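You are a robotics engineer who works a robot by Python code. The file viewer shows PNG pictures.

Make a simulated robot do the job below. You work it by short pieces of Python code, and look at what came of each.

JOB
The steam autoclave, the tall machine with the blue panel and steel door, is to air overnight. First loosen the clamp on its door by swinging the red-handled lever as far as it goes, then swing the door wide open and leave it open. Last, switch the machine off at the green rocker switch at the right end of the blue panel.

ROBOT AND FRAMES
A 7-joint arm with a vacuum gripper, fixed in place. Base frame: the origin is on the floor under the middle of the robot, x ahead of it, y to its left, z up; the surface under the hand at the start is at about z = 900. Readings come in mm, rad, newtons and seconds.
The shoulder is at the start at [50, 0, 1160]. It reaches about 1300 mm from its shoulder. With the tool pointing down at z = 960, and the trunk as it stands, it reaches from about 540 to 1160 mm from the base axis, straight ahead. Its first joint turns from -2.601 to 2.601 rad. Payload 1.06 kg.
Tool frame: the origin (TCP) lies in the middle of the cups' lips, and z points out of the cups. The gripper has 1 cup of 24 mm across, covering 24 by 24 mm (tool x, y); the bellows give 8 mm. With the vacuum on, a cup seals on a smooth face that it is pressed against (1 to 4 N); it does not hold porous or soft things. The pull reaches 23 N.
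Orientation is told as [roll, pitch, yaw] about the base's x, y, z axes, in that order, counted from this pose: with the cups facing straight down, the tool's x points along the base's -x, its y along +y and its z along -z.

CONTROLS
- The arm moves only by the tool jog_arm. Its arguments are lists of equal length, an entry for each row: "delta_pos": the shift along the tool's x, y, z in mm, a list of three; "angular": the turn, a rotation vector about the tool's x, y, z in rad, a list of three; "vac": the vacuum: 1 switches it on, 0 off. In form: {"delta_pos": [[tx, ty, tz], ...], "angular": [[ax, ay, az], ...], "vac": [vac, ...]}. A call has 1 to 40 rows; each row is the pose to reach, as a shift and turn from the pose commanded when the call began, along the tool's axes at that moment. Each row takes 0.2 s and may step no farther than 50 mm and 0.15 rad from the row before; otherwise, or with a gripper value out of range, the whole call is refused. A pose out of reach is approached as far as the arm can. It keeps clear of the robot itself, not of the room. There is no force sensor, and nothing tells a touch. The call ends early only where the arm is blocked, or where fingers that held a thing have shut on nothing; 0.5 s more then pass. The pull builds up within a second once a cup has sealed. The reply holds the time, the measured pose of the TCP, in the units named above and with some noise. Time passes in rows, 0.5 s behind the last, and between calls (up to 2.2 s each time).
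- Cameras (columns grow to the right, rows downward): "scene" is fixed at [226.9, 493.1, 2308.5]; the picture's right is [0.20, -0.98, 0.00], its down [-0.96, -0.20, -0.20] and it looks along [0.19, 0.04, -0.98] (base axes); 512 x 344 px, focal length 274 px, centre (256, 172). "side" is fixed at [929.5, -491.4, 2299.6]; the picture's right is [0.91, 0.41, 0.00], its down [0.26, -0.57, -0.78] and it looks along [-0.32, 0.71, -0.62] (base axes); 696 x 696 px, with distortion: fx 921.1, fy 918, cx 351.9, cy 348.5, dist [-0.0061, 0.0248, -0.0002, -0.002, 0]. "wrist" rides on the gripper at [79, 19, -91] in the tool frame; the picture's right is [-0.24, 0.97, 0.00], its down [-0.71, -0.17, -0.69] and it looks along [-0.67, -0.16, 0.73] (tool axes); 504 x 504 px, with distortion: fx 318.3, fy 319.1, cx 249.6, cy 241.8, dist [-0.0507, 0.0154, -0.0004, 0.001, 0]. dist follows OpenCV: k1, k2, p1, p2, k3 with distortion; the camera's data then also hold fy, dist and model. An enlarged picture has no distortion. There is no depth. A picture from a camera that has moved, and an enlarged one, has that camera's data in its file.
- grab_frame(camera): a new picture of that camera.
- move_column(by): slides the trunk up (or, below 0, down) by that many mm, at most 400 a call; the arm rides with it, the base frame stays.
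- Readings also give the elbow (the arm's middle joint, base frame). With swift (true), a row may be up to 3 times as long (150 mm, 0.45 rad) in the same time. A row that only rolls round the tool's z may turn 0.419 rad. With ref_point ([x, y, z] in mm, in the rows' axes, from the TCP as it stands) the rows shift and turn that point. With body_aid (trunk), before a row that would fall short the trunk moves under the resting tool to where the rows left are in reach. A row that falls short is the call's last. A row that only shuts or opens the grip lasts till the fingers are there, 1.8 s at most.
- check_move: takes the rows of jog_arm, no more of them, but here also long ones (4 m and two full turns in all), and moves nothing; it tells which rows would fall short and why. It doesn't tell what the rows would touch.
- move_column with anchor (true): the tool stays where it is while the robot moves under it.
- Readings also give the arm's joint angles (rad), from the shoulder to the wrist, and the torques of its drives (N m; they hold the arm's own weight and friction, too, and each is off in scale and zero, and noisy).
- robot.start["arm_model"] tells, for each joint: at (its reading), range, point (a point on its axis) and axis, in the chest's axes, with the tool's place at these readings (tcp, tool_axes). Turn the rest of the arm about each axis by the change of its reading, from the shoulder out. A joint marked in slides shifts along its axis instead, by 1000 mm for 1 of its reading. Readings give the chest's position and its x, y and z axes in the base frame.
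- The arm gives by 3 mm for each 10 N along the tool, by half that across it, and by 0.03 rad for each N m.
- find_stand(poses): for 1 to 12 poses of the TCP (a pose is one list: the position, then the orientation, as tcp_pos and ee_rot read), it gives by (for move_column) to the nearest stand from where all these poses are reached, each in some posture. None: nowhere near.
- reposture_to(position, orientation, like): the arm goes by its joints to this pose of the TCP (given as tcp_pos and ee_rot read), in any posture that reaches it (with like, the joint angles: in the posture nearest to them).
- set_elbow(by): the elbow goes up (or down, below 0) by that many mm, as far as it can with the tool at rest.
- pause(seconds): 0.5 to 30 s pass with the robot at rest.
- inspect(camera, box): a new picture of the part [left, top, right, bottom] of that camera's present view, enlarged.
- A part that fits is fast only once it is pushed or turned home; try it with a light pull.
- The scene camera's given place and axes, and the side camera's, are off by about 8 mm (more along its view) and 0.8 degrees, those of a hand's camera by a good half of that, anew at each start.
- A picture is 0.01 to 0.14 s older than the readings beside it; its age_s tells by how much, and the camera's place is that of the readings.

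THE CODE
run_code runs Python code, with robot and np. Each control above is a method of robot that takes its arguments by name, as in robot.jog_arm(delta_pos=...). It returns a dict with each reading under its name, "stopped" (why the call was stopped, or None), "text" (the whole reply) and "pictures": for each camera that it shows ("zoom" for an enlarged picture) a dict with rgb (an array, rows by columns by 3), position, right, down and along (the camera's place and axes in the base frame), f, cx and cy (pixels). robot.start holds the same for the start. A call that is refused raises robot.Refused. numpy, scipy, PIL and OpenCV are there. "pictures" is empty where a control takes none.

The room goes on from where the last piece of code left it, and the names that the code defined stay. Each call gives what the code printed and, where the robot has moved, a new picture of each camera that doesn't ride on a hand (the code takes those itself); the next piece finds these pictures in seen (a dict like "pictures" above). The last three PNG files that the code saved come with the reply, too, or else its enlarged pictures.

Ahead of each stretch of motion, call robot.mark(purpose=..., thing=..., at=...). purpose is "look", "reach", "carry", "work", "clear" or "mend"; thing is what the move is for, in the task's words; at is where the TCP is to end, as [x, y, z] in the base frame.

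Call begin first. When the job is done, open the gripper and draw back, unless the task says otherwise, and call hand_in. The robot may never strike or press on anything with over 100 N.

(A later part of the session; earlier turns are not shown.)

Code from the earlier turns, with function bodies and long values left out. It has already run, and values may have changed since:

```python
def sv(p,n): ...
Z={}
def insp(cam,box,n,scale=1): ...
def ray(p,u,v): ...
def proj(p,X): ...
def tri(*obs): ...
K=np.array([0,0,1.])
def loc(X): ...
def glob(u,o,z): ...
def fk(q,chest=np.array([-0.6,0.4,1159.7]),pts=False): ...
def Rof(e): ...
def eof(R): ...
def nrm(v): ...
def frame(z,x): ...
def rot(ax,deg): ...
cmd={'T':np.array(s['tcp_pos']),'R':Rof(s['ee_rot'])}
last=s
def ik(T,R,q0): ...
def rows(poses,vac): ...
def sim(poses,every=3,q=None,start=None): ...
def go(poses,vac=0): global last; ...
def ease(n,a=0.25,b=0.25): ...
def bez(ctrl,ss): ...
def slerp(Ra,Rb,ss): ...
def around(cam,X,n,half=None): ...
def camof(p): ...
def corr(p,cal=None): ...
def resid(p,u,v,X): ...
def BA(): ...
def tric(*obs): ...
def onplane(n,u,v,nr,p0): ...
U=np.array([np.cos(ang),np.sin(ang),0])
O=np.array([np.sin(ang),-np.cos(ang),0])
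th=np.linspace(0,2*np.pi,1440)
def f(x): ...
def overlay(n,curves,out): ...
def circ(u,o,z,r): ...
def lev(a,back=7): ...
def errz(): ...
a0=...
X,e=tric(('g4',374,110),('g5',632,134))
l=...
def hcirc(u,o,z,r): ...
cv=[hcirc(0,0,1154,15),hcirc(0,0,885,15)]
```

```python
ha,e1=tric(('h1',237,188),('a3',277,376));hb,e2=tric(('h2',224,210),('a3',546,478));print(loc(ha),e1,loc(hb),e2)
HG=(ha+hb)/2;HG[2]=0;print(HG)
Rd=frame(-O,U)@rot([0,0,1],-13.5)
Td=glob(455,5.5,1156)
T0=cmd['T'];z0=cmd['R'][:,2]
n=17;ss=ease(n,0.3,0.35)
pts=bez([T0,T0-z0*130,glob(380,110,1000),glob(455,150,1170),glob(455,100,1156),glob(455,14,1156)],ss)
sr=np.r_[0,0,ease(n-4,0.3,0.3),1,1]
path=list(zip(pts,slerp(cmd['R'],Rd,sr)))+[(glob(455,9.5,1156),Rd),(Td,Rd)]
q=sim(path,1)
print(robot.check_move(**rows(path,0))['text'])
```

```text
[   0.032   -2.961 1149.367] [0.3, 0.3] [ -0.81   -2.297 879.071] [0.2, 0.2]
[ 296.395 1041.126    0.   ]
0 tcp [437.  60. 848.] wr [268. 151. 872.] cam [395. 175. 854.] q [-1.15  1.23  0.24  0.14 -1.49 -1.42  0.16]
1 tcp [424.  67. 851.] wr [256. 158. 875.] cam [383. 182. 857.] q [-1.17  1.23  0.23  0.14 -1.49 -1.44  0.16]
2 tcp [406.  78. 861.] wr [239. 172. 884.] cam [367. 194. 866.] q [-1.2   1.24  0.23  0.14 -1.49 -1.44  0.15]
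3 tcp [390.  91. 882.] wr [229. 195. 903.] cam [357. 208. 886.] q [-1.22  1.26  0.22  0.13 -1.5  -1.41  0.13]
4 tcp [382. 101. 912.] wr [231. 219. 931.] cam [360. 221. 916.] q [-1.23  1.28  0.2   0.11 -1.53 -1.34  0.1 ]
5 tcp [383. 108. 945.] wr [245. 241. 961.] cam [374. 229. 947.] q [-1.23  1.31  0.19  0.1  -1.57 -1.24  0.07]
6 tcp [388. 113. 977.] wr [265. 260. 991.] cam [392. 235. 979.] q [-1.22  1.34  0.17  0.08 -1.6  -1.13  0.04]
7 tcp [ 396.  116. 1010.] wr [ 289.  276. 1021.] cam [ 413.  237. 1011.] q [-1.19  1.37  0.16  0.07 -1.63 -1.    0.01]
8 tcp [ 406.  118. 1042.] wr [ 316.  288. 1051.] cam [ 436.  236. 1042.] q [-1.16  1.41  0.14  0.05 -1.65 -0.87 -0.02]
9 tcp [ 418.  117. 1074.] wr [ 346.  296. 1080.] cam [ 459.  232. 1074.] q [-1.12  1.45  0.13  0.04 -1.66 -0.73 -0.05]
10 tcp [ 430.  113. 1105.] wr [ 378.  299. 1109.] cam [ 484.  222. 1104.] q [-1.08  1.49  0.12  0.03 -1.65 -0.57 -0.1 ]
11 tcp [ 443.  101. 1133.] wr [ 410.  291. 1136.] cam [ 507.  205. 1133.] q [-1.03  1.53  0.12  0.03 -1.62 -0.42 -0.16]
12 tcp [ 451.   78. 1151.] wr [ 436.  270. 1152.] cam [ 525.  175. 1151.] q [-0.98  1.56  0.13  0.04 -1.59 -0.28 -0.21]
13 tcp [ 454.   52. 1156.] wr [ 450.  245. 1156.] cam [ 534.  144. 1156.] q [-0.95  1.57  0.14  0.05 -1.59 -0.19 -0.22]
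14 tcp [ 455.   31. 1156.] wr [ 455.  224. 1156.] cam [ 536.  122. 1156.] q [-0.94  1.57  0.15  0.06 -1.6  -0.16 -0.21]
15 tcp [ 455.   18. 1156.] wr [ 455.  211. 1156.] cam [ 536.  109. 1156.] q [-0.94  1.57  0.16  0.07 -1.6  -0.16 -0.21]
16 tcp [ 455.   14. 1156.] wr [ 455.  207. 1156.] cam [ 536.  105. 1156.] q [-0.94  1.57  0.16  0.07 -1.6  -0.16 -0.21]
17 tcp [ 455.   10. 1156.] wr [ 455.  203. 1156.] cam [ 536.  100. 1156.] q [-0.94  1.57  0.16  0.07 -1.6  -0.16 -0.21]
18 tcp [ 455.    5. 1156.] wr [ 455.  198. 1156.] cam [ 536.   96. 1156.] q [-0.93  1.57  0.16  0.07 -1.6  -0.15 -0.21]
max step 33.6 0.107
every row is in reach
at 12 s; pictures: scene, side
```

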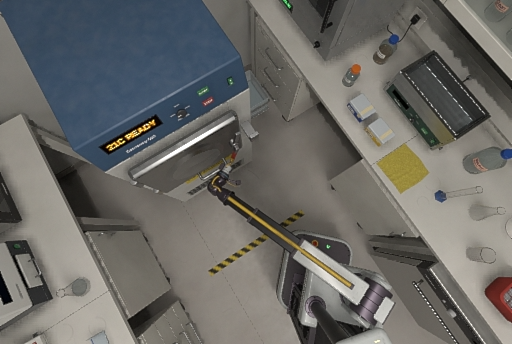

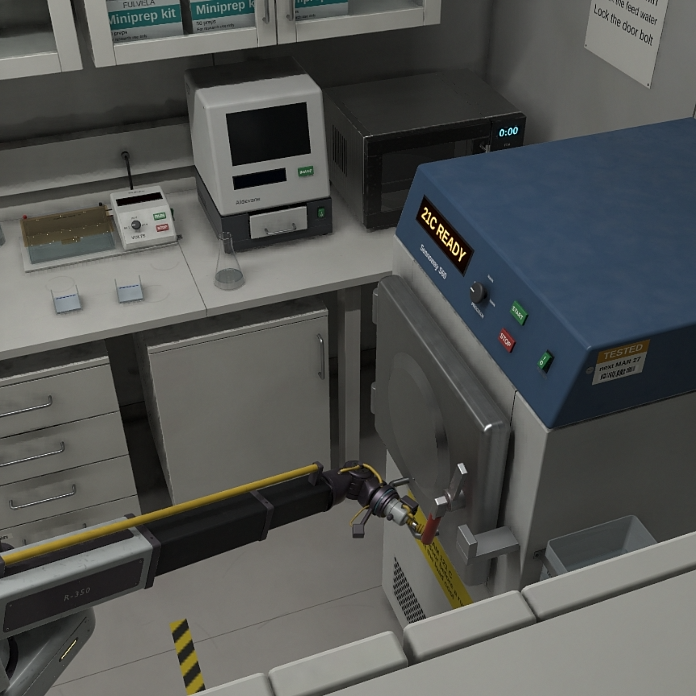

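```python
n=14;ss=ease(n,0.3,0.35)
pts=bez([T0,T0-z0*120,glob(385,80,1000),glob(450,110,1168),glob(455,80,1156),glob(455,14,1156)],ss)
sr=np.r_[0,ease(n-2,0.3,0.3),1]
path=list(zip(pts,slerp(cmd['R'],Rd,sr)))+[(glob(455,9.5,1156),Rd),(Td,Rd)]
q=sim(path,2)
robot.mark(purpose='reach',thing='autoclave door',at=Td.tolist())
r=go(path,[0]*(len(path)-2)+[1,1])
Z['w5']=robot.grab_frame(camera='wrist')['pictures']['wrist']; sv(Z['w5'],'w5.png')
insp('side',[390,390,560,560],'g6')
```

```text
0 tcp [435.  61. 848.] wr [267. 152. 872.] cam [394. 176. 854.] q [-1.16  1.23  0.24  0.14 -1.49 -1.42  0.16]
2 tcp [398.  81. 873.] wr [238. 188. 894.] cam [367. 199. 877.] q [-1.21  1.25  0.22  0.13 -1.52 -1.38  0.14]
4 tcp [387.  92. 944.] wr [253. 230. 960.] cam [382. 214. 946.] q [-1.21  1.31  0.19  0.1  -1.59 -1.19  0.07]
6 tcp [ 402.   93. 1018.] wr [ 303.  259. 1028.] cam [ 424.  213. 1019.] q [-1.17  1.39  0.16  0.07 -1.64 -0.93  0.01]
8 tcp [ 425.   89. 1090.] wr [ 366.  273. 1095.] cam [ 475.  200. 1090.] q [-1.08  1.48  0.14  0.05 -1.66 -0.62 -0.08]
10 tcp [ 450.   63. 1150.] wr [ 432.  255. 1151.] cam [ 523.  161. 1149.] q [-0.98  1.56  0.14  0.05 -1.59 -0.3  -0.21]
12 tcp [ 455.   20. 1156.] wr [ 455.  213. 1156.] cam [ 536.  111. 1156.] q [-0.94  1.57  0.16  0.07 -1.6  -0.16 -0.21]
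14 tcp [ 455.   10. 1156.] wr [ 455.  203. 1156.] cam [ 536.  100. 1156.] q [-0.94  1.57  0.16  0.07 -1.6  -0.16 -0.21]
15 tcp [ 455.    5. 1156.] wr [ 455.  198. 1156.] cam [ 536.   96. 1156.] q [-0.93  1.57  0.16  0.07 -1.6  -0.15 -0.21]
max step 37.9 0.116
t: 15.4
tcp_pos: [607.3, 708.3, 1155.1]
ee_rot: [-1.567, 0.239, 2.355]
joint angles: [-0.937, 1.566, 0.155, 0.075, -1.587, -0.155, -0.223]
joint torques: [3.75, 23.54, 33.43, 31.97, -0.35, 0.28, 0.26]
elbow: [412.7, 491.5, 1156.2]
joints allow a turn about the tool's z of: [3.316, -2.793]
trunk travel left (down, up): [-655.0, 55.0]
chest position: [-0.7, -1.6, 1159.3]
chest axes: [[1.0, 0.0, 0.0005], [0.0, 1.0, 0.0004], [-0.0005, -0.0004, 1.0]]
stopped None
err tool [-0.334  0.845 -4.988] [-0.003 -0.004 -0.003]
at 15 s; pictures: scene, side, w5.png, g6.png
```

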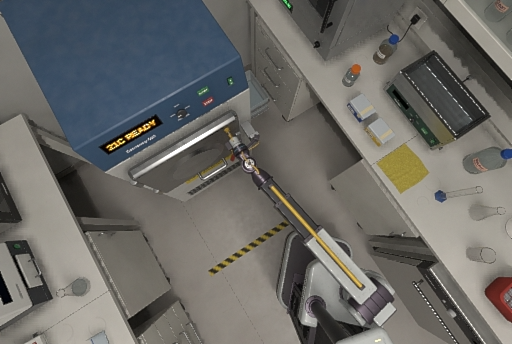

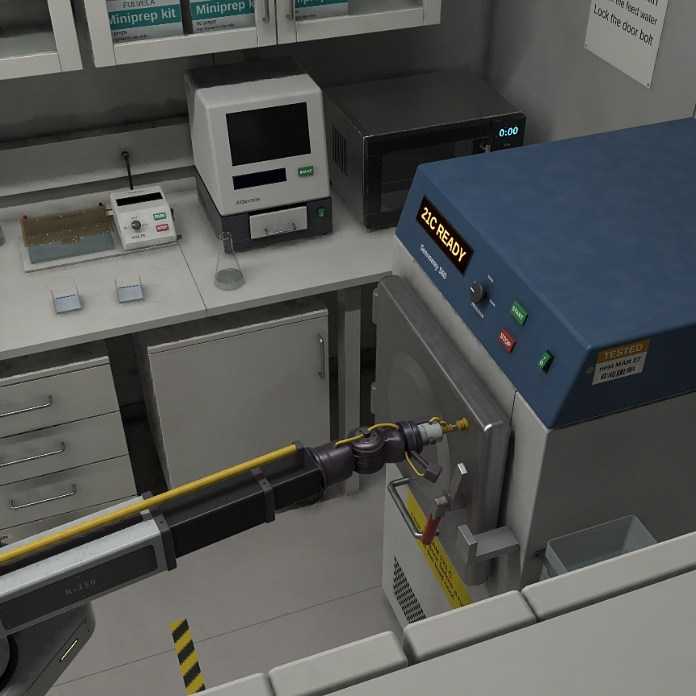

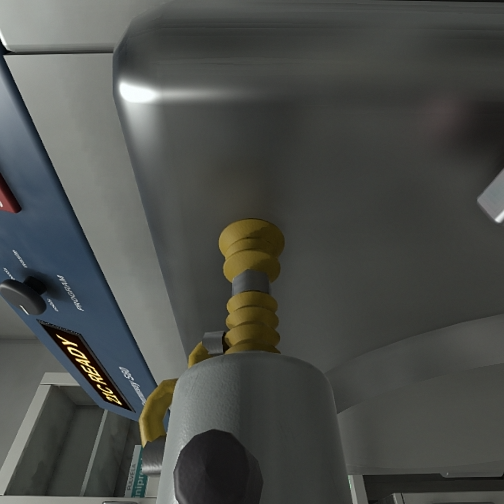

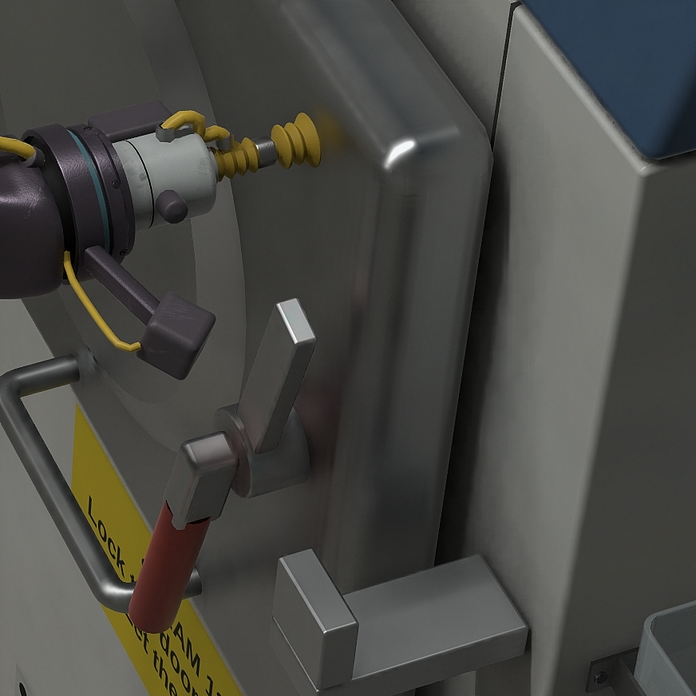

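```python
print(loc(last['tcp_pos']))
insp('wrist',[170,170,340,370],'i1',2);around('scene',last['tcp_pos'],'i2',30);around('side',last['tcp_pos'],'i3',40)
def door(pose,a):
    Q=rot(K,-a);return (HG+Q@(pose[0]-HG),Q@pose[1])
P0=(glob(455,10,1156),Rd)
path=[door(P0,40*f) for f in ease(18,0.4,0.3)]
q=sim(path,3)
```

```text
[ 454.872   10.488 1155.1  ]
0 tcp [ 455.   13. 1156.] wr [ 454.  206. 1156.] cam [ 536.  104. 1156.] q [-0.94  1.57  0.16  0.08 -1.6  -0.17 -0.21]
3 tcp [ 452.   49. 1156.] wr [ 436.  241. 1156.] cam [ 525.  146. 1156.] q [-0.97  1.57  0.14  0.06 -1.59 -0.28 -0.22]
6 tcp [ 440.  113. 1156.] wr [ 397.  301. 1156.] cam [ 499.  220. 1156.] q [-1.05  1.57  0.11  0.03 -1.58 -0.5  -0.22]
9 tcp [ 417.  180. 1156.] wr [ 345.  359. 1156.] cam [ 458.  295. 1156.] q [-1.17  1.56  0.1   0.02 -1.58 -0.77 -0.23]
12 tcp [ 384.  242. 1156.] wr [ 284.  408. 1156.] cam [ 407.  362. 1156.] q [-1.3   1.56  0.09  0.01 -1.57 -1.06 -0.23]
15 tcp [ 349.  290. 1156.] wr [ 229.  441. 1156.] cam [ 356.  411. 1156.] q [-1.41  1.56  0.09  0.01 -1.57 -1.3  -0.23]
17 tcp [ 340.  300. 1156.] wr [ 216.  448. 1156.] cam [ 344.  422. 1156.] q [-1.43  1.56  0.09  0.01 -1.57 -1.35 -0.23]
max step 23.7 0.052
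at 15 s; pictures: i1.png, i2.png, i3.png
```

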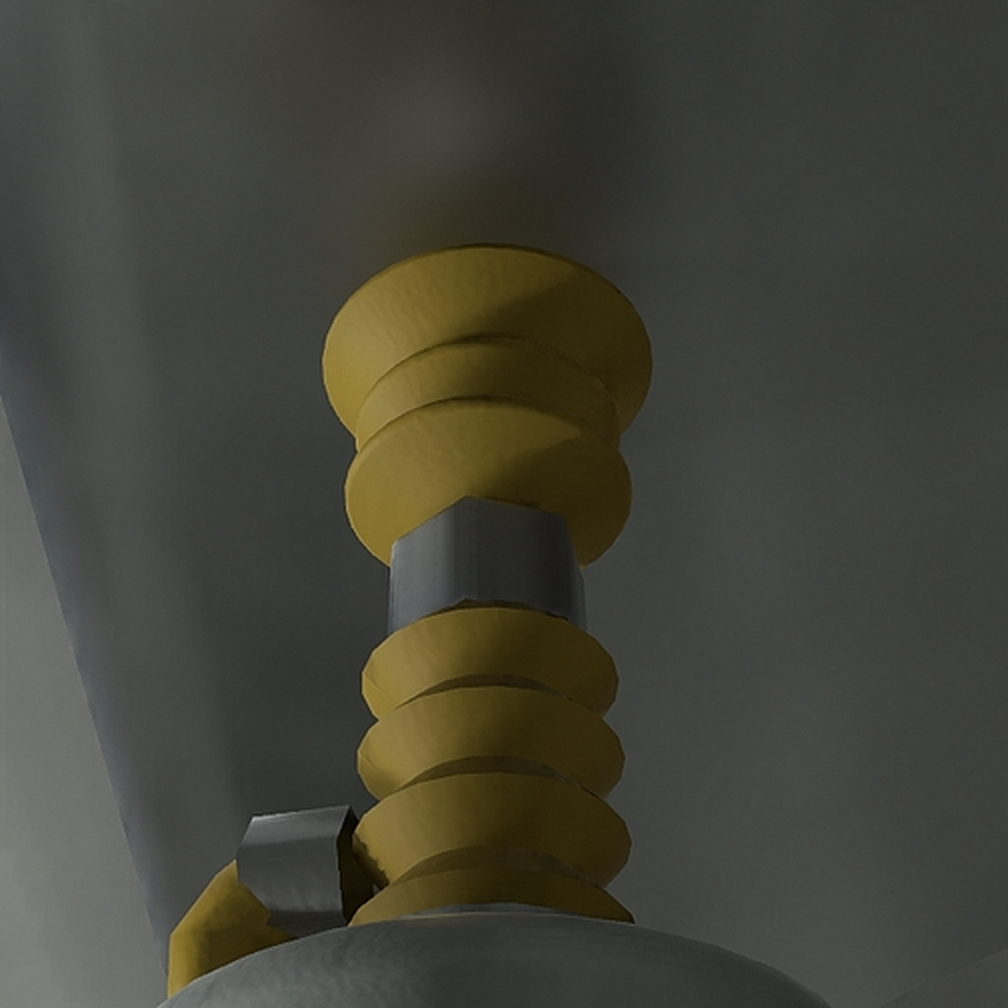

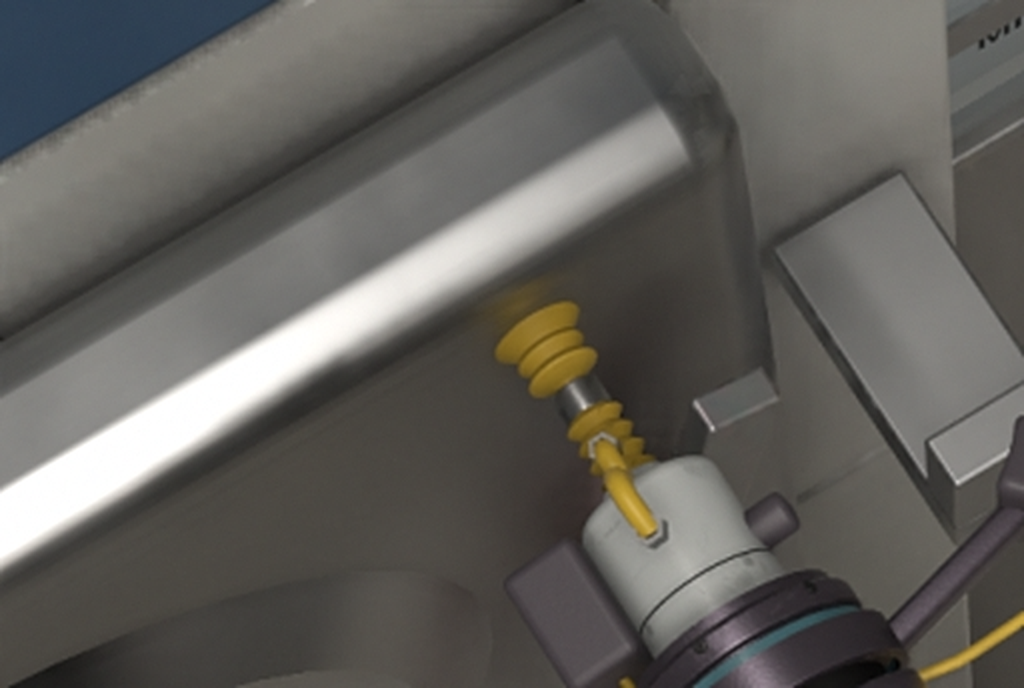

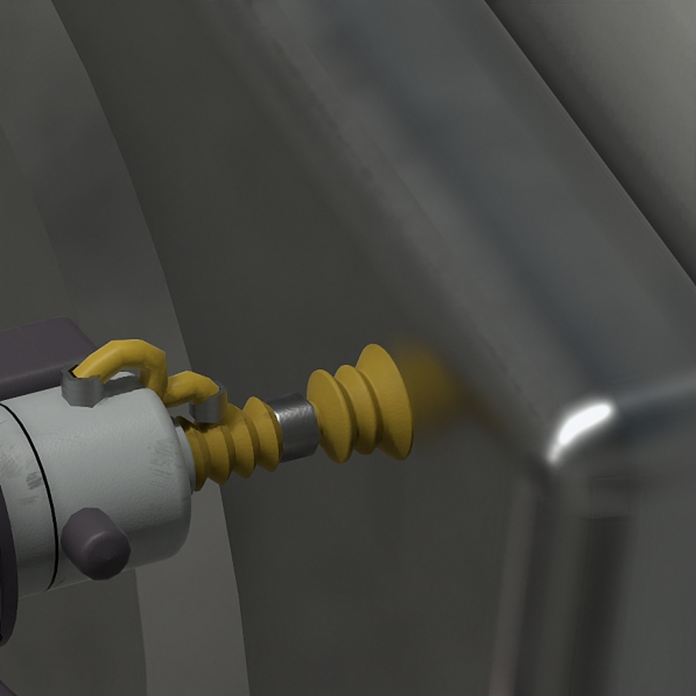

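```python
robot.mark(purpose='work',thing='autoclave door',at=door(P0,40)[0].tolist())
path=[door(P0,a) for a in (0,0.4,1.2,2.3,3.5,4.5,5)]
r=go(path,1)
Z['w6']=robot.grab_frame(camera='wrist')['pictures']['wrist']; sv(Z['w6'],'w6.png')
insp('side',[390,390,560,560],'g7')
```

```text
t: 17.8
tcp_pos: [577.8, 682.7, 1154.9]
ee_rot: [-1.57, 0.237, 2.265]
joint angles: [-0.974, 1.566, 0.138, 0.058, -1.581, -0.279, -0.227]
joint torques: [3.72, 25.6, 22.42, 19.84, -0.56, 0.06, 0.08]
elbow: [371.7, 473.5, 1159.7]
joints allow a turn about the tool's z of: [3.142, -2.793]
trunk travel left (down, up): [-655.0, 55.0]
chest position: [-0.4, 1.3, 1160.3]
chest axes: [[1.0, 0.0001, -0.0005], [-0.0001, 1.0, -0.0007], [0.0005, 0.0007, 1.0]]
stopped None
err tool [-0.125  1.101  0.191] [-0.    -0.001 -0.001]
at 18 s; pictures: scene, side, w6.png, g7.png
```

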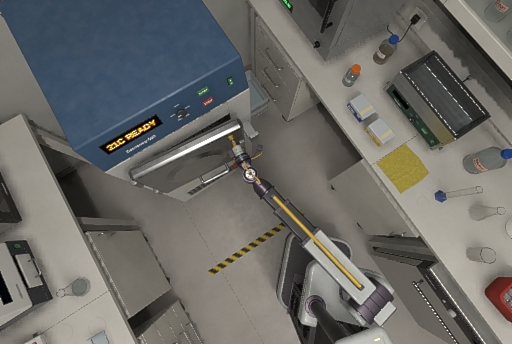

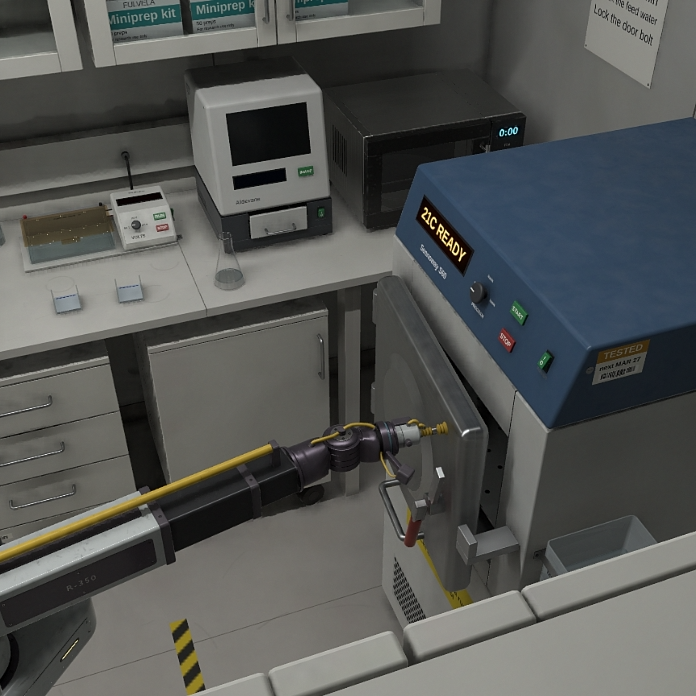

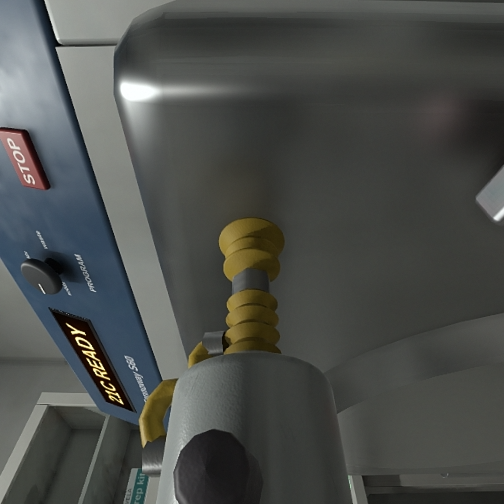

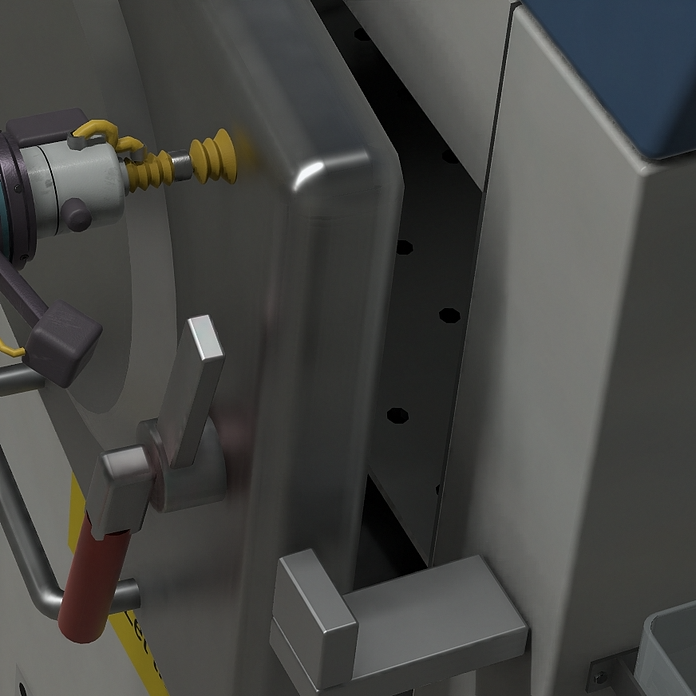

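```python
path=[door(P0,5+35*f) for f in ease(15,0.3,0.35)]
print(robot.check_move(**rows(path,1))['text'])
r=go(path,1)
Z['w7']=robot.grab_frame(camera='wrist')['pictures']['wrist']; sv(Z['w7'],'w7.png')
insp('side',[200,250,540,630],'g8');insp('scene',[110,120,300,260],'g9',2)
```

```text
every row is in reach
t: 21.1
tcp_pos: [322.0, 585.7, 1156.2]
ee_rot: [-1.573, 0.235, 1.649]
joint angles: [-1.433, 1.564, 0.086, 0.01, -1.574, -1.354, -0.229]
joint torques: [11.25, 18.4, 7.21, 4.36, -1.49, 0.63, 0.1]
elbow: [117.7, 469.7, 1157.3]
joints allow a turn about the tool's z of: [3.142, -2.793]
trunk travel left (down, up): [-655.0, 55.0]
chest position: [-0.7, 0.8, 1160.4]
chest axes: [[1.0, 0.0, -0.0002], [0.0, 1.0, -0.0003], [0.0002, 0.0003, 1.0]]
stopped None
err tool [ 0.633 -0.054  0.831] [0.001 0.004 0.001]
at 21 s; pictures: scene, side, w7.png, g8.png, g9.png
```

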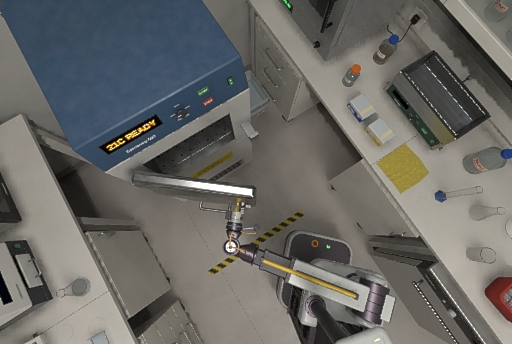

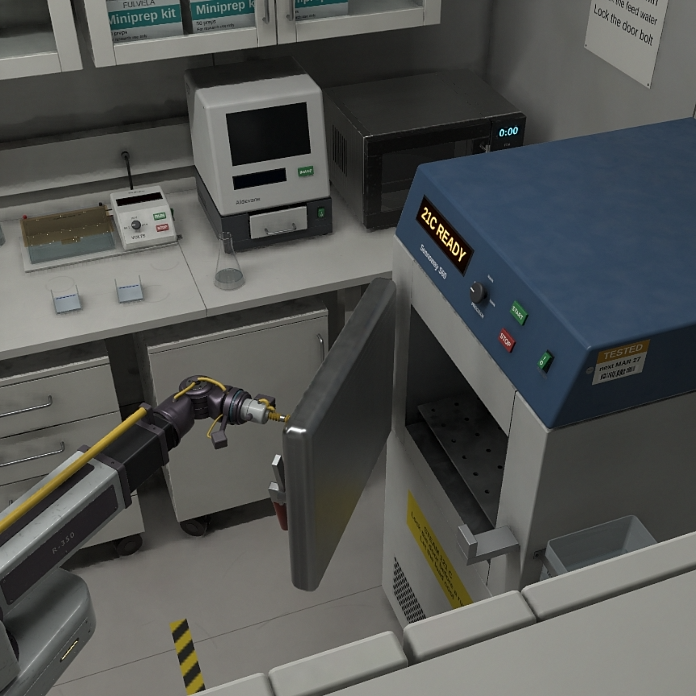

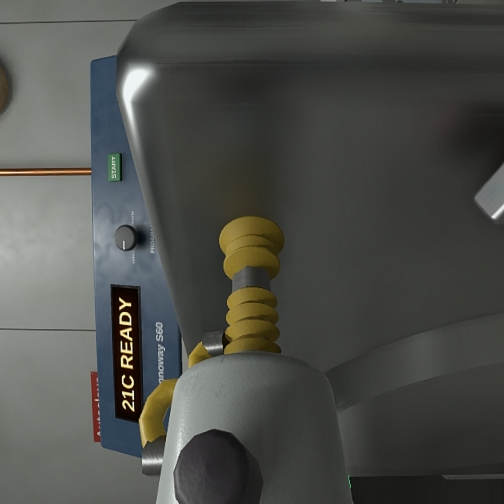

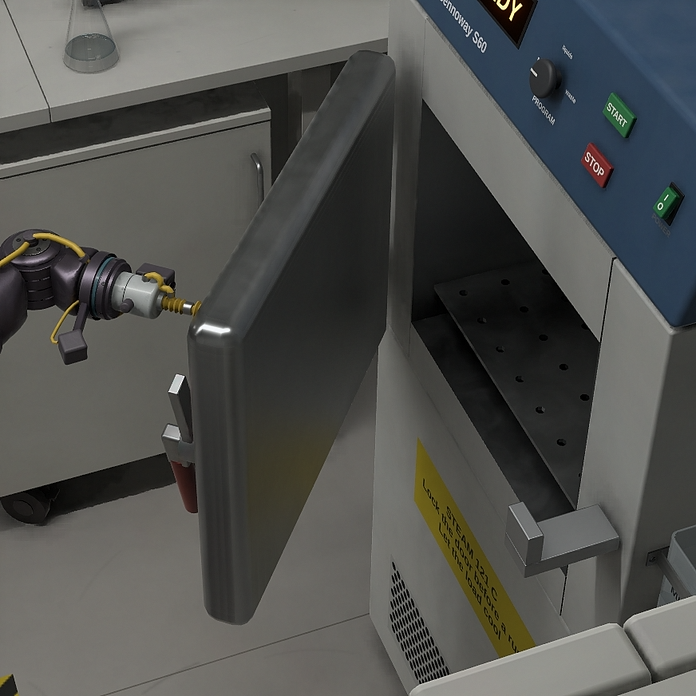

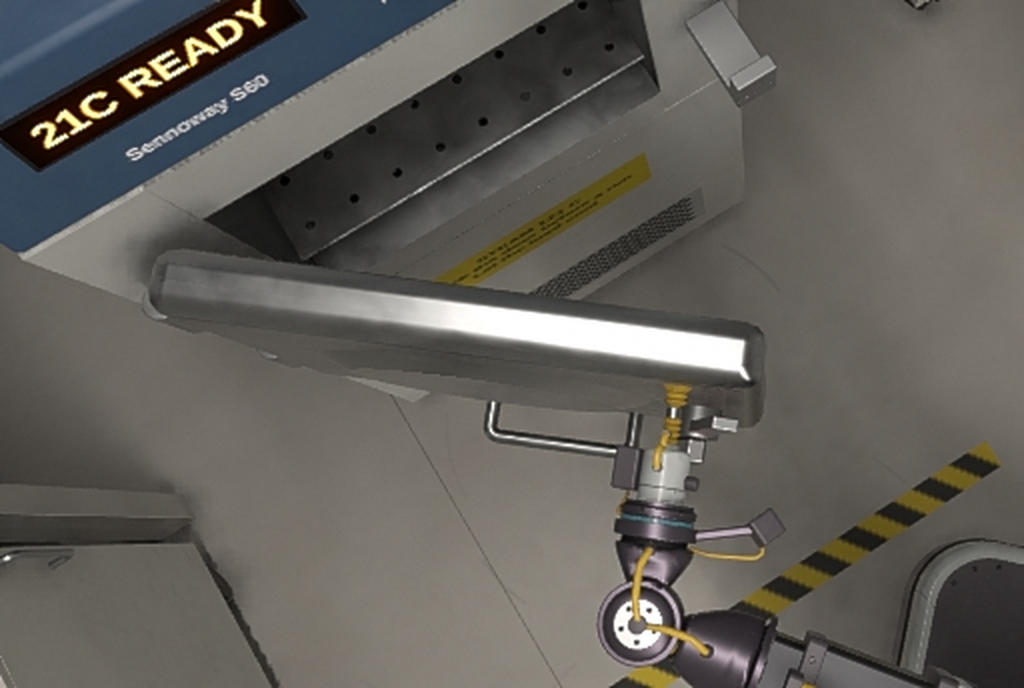

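```python
insp('side',[250,380,366,496],'j1');insp('scene',[195,165,281,223],'j2',2);insp('wrist',[60,0,300,380],'j3',2)
def dloc(X,a): return loc(HG+rot(K,a)@(np.array(X)-HG))
def dray(n,u,v,a):
    o,d=ray(corr(Z[n]),u,v);p=dloc(o,a);q=dloc(o+d,a);return p,q-p
def line2(n,u,v,a):
    p,d=dray(n,u,v,a);d2=nrm(d[1:]);return p[1:],np.array([-d2[1],d2[0]])
for nm,obs,c in [('outer',[('w7',150,235,40),('w5',146,230,0),('w6',147,230,5)],(-8,1179)),('inner',[('c3',410,115,0),('c3',0,353,0),('c2',247,0,0),('c2',460,290,0),('i2',0,338,0)],(-32,1179))]:
    for o_ in obs:
        p,nn=line2(*o_);print(nm,o_,nn,abs((np.array(c)-p)@nn))
```

```text
outer ('w7', 150, 235, 40) [-0.394 -0.919] 19.398555972311783
outer ('w5', 146, 230, 0) [-0.397 -0.918] 20.828491897627373
outer ('w6', 147, 230, 5) [-0.394 -0.919] 21.427147772198193
inner ('c3', 410, 115, 0) [ 0.918 -0.398] 18.021015661872667
inner ('c3', 0, 353, 0) [ 0.917 -0.398] 18.47120820494617
inner ('c2', 247, 0, 0) [ 0.856 -0.517] 18.263694332850708
inner ('c2', 460, 290, 0) [ 0.856 -0.517] 18.084449340906758
inner ('i2', 0, 338, 0) [ 0.917 -0.398] 18.451275664971767
at 21 s; pictures: j1.png, j2.png, j3.png
```

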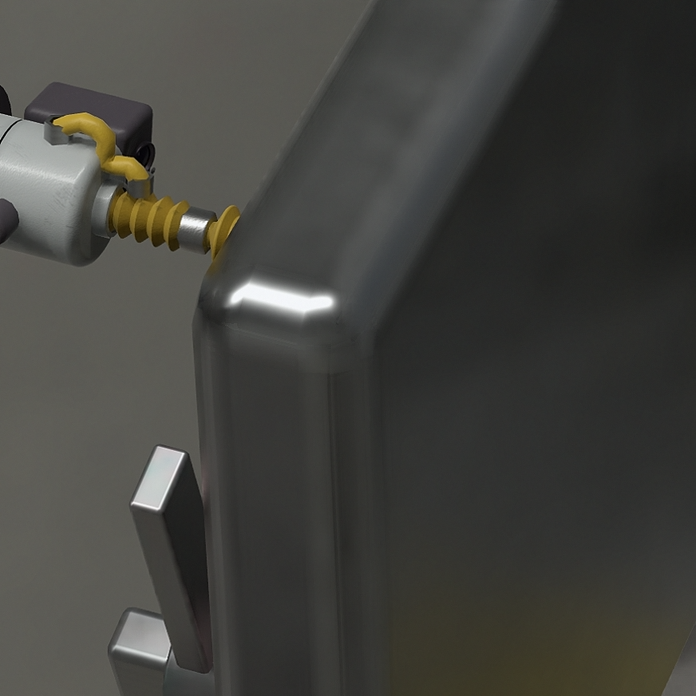

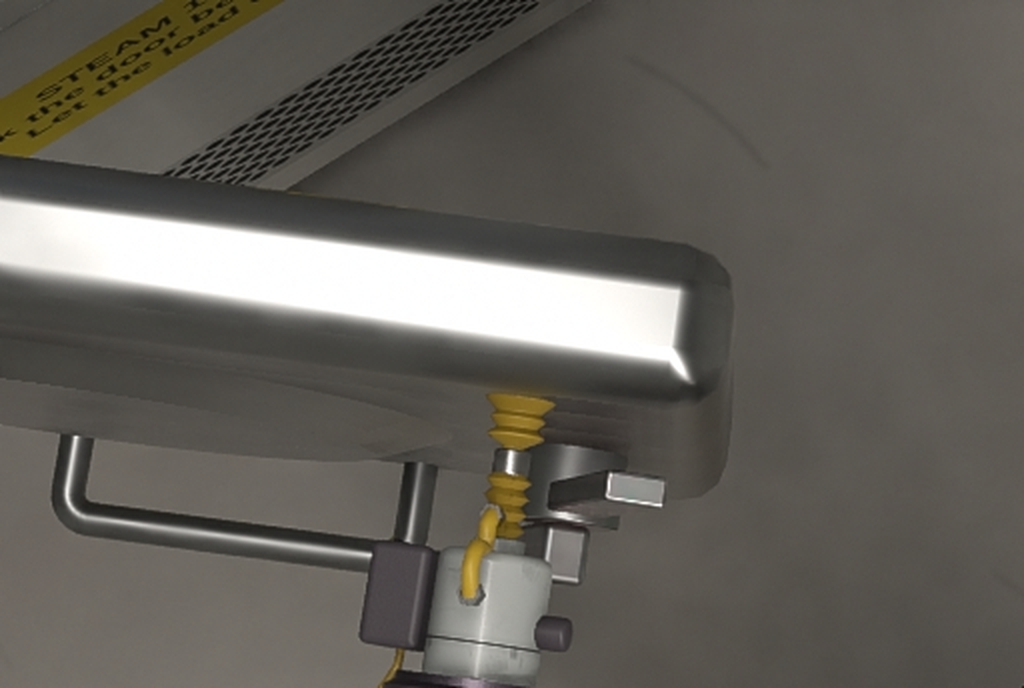

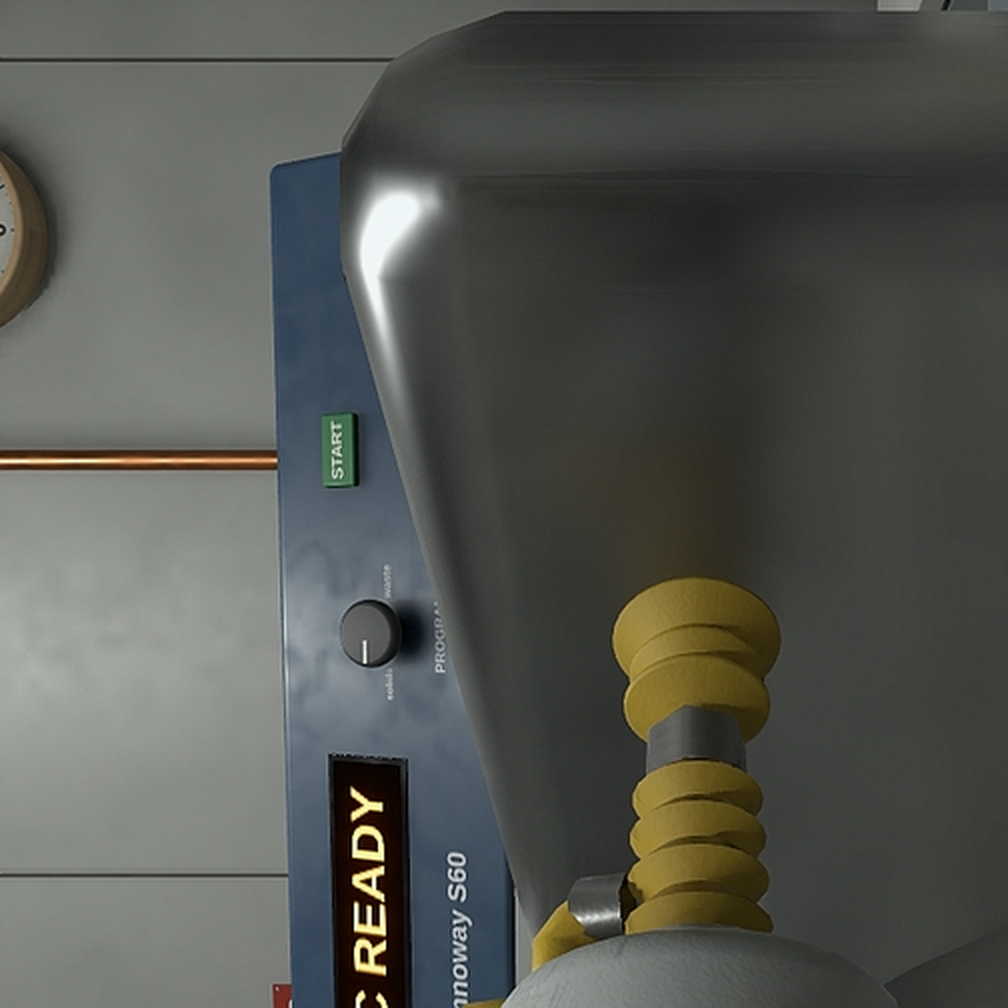

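```python
for uv in [(682,289),(675,349),(400,250),(400,316),(0,200),(0,265)]: print(dloc(onplane('j2',*uv,K,[0,0,1199]),40))
X,e=tric(('j1',160,477),('j2',636,489));l=dloc(X,40);print('bolt',l,e,np.degrees(np.arctan2(l[2]-974.5,l[0]-465.8)))
Rt=frame(-K,U)@rot([0,0,1],-13.5)
ut,ot=440,-19.5
n=15;ss=ease(n,0.3,0.3)
pts=bez([P0[0],glob(455,45,1160),glob(450,40,1235),glob(ut,ot,1250),glob(ut,ot,1207)],ss)
tr=[door(P0,40)]*2+[door((p,R),40) for p,R in zip(pts,slerp(Rd,Rt,ease(n,0.25,0.25)))]
print([loc(p).round().tolist() for p in pts])
q=sim(tr,2)
P1=(glob(ut,ot,1198),Rt)
sw=[door(P1,40+65*f) for f in ease(20)]
sim(sw,3,q,tr[-1])
print(robot.check_move(**rows(tr+sw,0))['text'])
```

```text
[ 505.968  -32.086 1199.   ]
[ 506.414  -11.475 1199.   ]
[ 408.849  -32.465 1199.   ]
[ 412.32  -10.1  1199.  ]
[ 270.663  -31.192 1199.   ]
[ 274.638   -9.105 1199.   ]
bolt [ 495.972   29.491 1090.927] [0.1, 0.1] 75.4713571494858
[[455.0, 12.0, 1156.0], [455.0, 17.0, 1158.0], [455.0, 24.0, 1164.0], [454.0, 28.0, 1173.0], [453.0, 30.0, 1183.0], [451.0, 29.0, 1194.0], [450.0, 25.0, 1205.0], [448.0, 20.0, 1214.0], [446.0, 13.0, 1222.0], [444.0, 3.0, 1228.0], [442.0, -7.0, 1228.0], [441.0, -16.0, 1222.0], [440.0, -19.0, 1214.0], [440.0, -19.0, 1209.0], [440.0, -20.0, 1207.0]]
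0 tcp [ 340.  300. 1156.] wr [ 216.  448. 1156.] cam [ 344.  422. 1156.] q [-1.43  1.56  0.09  0.01 -1.57 -1.35 -0.23]
2 tcp [ 339.  301. 1156.] wr [ 215.  449. 1161.] cam [ 343.  423. 1159.] q [-1.44  1.57  0.09  0.01 -1.54 -1.35 -0.24]
4 tcp [ 331.  310. 1164.] wr [ 210.  454. 1204.] cam [ 336.  430. 1183.] q [-1.45  1.65  0.09  0.01 -1.34 -1.39 -0.35]
6 tcp [ 326.  314. 1183.] wr [ 215.  446. 1270.] cam [ 336.  428. 1224.] q [-1.43  1.76  0.09  0.02 -1.07 -1.46 -0.5 ]
8 tcp [ 327.  308. 1205.] wr [ 233.  419. 1332.] cam [ 345.  413. 1265.] q [-1.38  1.86  0.1   0.03 -0.81 -1.56 -0.63]
10 tcp [ 332.  296. 1222.] wr [ 263.  379. 1382.] cam [ 362.  387. 1298.] q [-1.3   1.92  0.12  0.05 -0.56 -1.68 -0.72]
12 tcp [ 342.  278. 1228.] wr [ 301.  327. 1410.] cam [ 385.  353. 1314.] q [-1.21  1.95  0.14  0.06 -0.31 -1.79 -0.77]
14 tcp [ 347.  268. 1214.] wr [ 335.  283. 1406.] cam [ 404.  327. 1305.] q [-1.13  1.93  0.15  0.08 -0.09 -1.87 -0.78]
16 tcp [ 348.  268. 1207.] wr [ 348.  268. 1400.] cam [ 410.  320. 1298.] q [-1.11  1.91  0.16  0.08  0.   -1.91 -0.78]
max step 11.1 0.128
0 tcp [ 345.  271. 1198.] wr [ 345.  271. 1391.] cam [ 406.  324. 1289.] q [-1.11  1.9   0.15  0.08  0.   -1.9  -0.76]
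3 tcp [ 303.  317. 1198.] wr [ 303.  317. 1391.] cam [ 356.  378. 1289.] q [-1.2   1.91  0.14  0.06  0.   -1.91 -0.54]
6 tcp [ 230.  373. 1198.] wr [ 230.  373. 1391.] cam [ 270.  444. 1289.] q [-1.34  1.92  0.13  0.06  0.   -1.92 -0.19]
9 tcp [ 148.  412. 1198.] wr [ 148.  412. 1391.] cam [ 172.  490. 1289.] q [-1.48  1.91  0.14  0.06  0.   -1.91  0.16]
12 tcp [  59.  434. 1198.] wr [  59.  434. 1391.] cam [  67.  515. 1289.] q [-1.6   1.89  0.16  0.09  0.   -1.89  0.49]
15 tcp [ -32.  437. 1198.] wr [ -32.  437. 1391.] cam [ -41.  518. 1289.] q [-1.69  1.87  0.19  0.12  0.   -1.87  0.78]
18 tcp [ -93.  428. 1198.] wr [ -93.  428. 1391.] cam [-114.  507. 1289.] q [-1.72  1.85  0.22  0.14  0.   -1.85  0.96]
19 tcp [ -98.  427. 1198.] wr [ -98.  427. 1391.] cam [-119.  506. 1289.] q [-1.73  1.85  0.22  0.15  0.   -1.85  0.97]
max step 30.5 0.069
every row is in reach
at 21 s; pictures: scene, side
```

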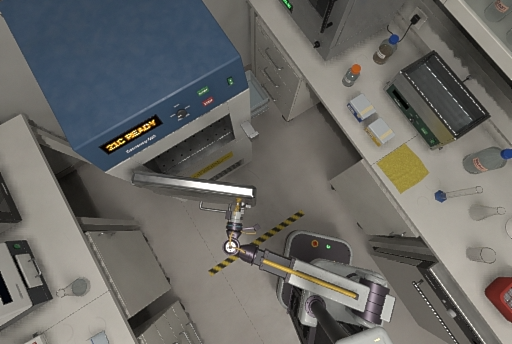

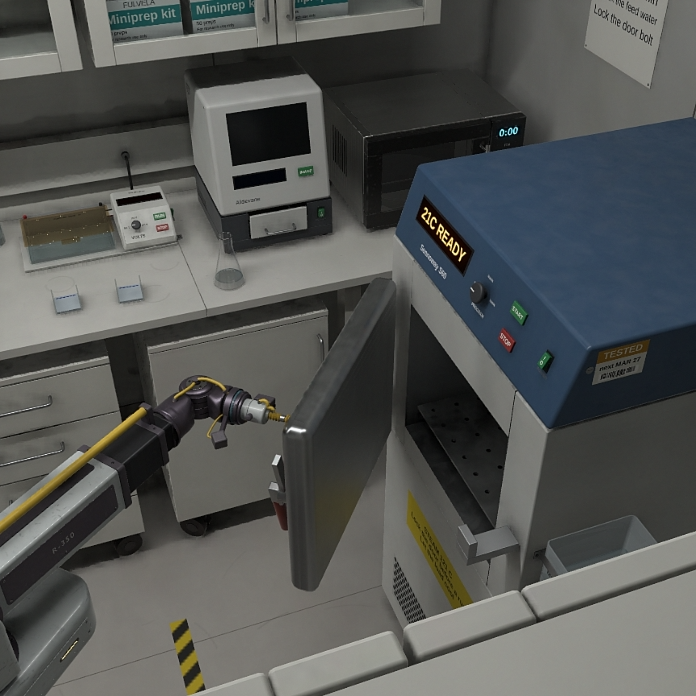

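```python
ot=-20.7
n=14;ss=ease(n,0.25,0.25)
pts=bez([P0[0],glob(455,48,1160),glob(450,42,1235),glob(ut,ot,1250),glob(ut,ot,1208)],ss)
tr=[door(P0,40)]*3+[door((p,R),40) for p,R in zip(pts,slerp(Rd,Rt,ease(n,0.25,0.25)))]
robot.mark(purpose='reach',thing='top of the autoclave door',at=door((glob(ut,ot,1198),Rt),40)[0].tolist())
r=go(tr,0)
insp('wrist',[130,120,370,360],'k1',2);around('side',last['tcp_pos'],'k2');around('scene',last['tcp_pos'],'k3')
```

```text
t: 26.0
tcp_pos: [349.7, 604.0, 1209.2]
ee_rot: [0.0, 0.001, 1.891]
joint angles: [-1.11, 1.916, 0.154, 0.084, -0.002, -1.916, -0.78]
joint torques: [-0.06, 18.62, 13.51, 6.32, -0.1, 0.38, 0.17]
elbow: [308.2, 519.2, 1368.2]
joints allow a turn about the tool's z of: [3.665, -2.094]
trunk travel left (down, up): [-655.0, 55.0]
chest position: [-0.9, 0.8, 1160.4]
chest axes: [[1.0, 0.0, 0.0], [0.0, 1.0, -0.0003], [0.0, 0.0003, 1.0]]
stopped None
err tool [-0.534  0.656 -1.2  ] [ 0.     0.001 -0.003]
at 26 s; pictures: scene, side, k1.png, k2.png, k3.png
```

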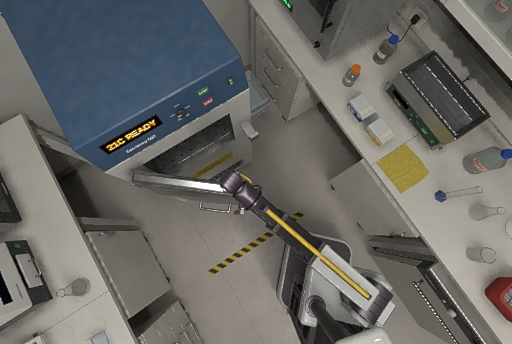

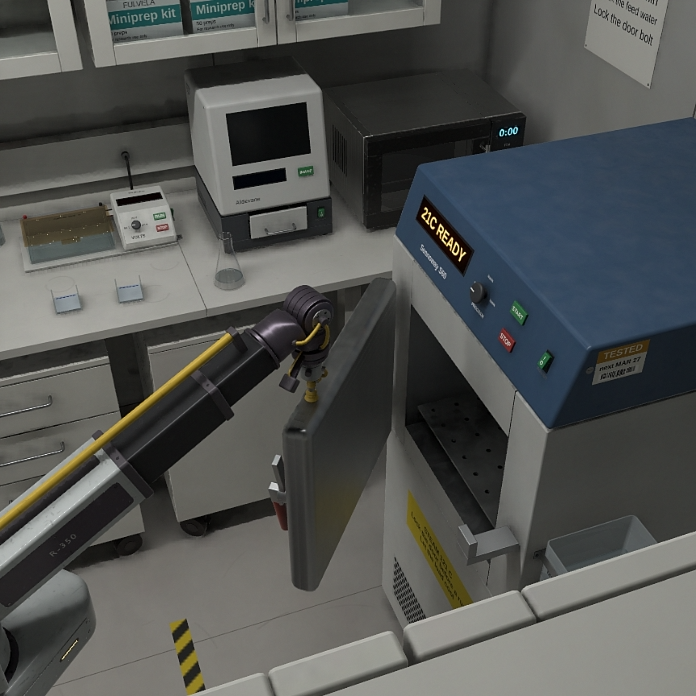

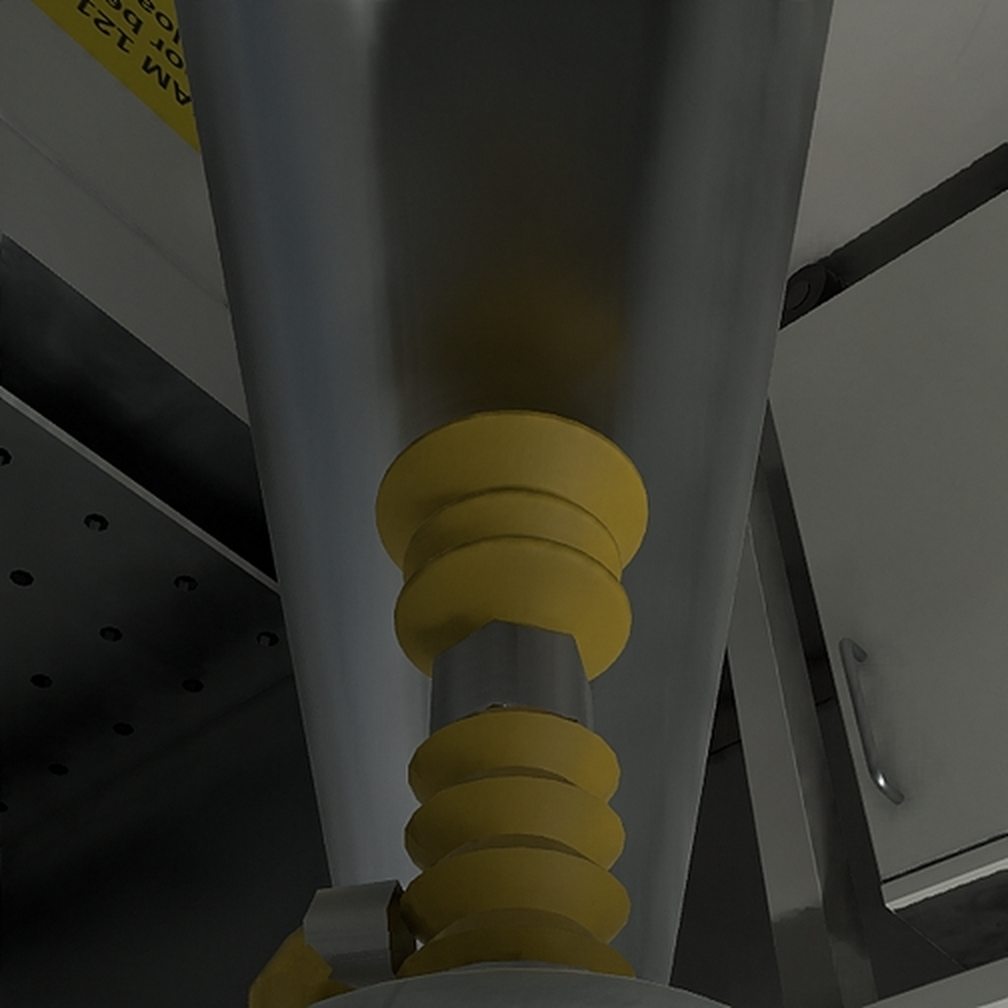

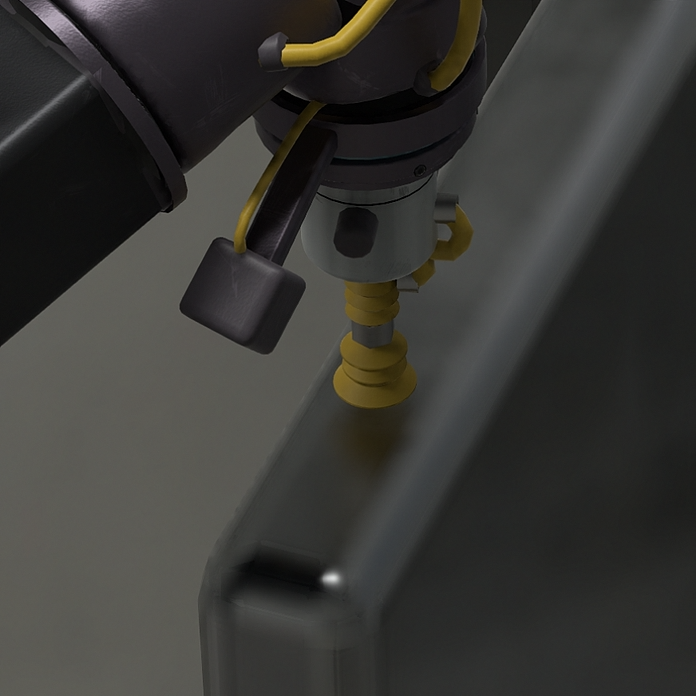

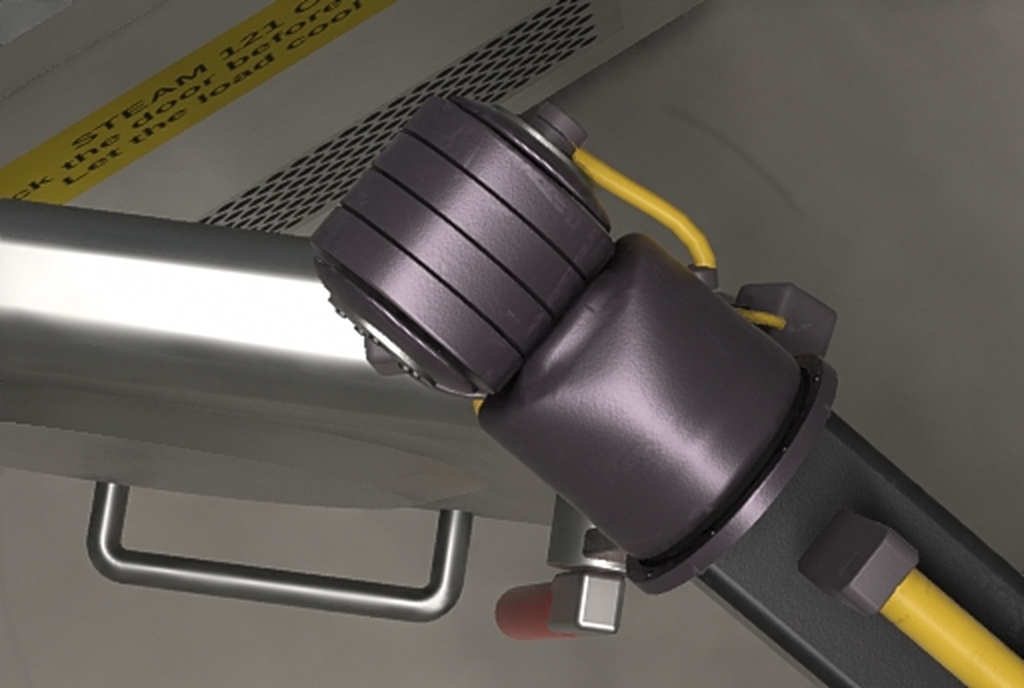

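```python
path=[door((glob(ut,ot,z),Rt),40) for z in (1203,1199,1195.5)]
r=go(path,1)
insp('wrist',[130,120,370,360],'k4',2);around('side',last['tcp_pos'],'k5')
```

```text
t: 26.7
tcp_pos: [350.4, 603.7, 1200.4]
ee_rot: [-0.002, 0.001, 1.891]
joint angles: [-1.11, 1.902, 0.152, 0.082, 0.0, -1.902, -0.78]
joint torques: [-1.08, -1.81, 1.08, -5.87, -0.05, 0.24, 0.2]
elbow: [308.9, 520.8, 1360.9]
joints allow a turn about the tool's z of: [3.665, -2.094]
trunk travel left (down, up): [-655.0, 55.0]
chest position: [-0.9, -1.2, 1159.3]
chest axes: [[1.0, 0.0, 0.0003], [0.0, 1.0, 0.0005], [-0.0003, -0.0005, 1.0]]
stopped None
err tool [-0.03   0.085 -4.9  ] [ 0.002  0.001 -0.003]
at 27 s; pictures: scene, side, k4.png, k5.png
```

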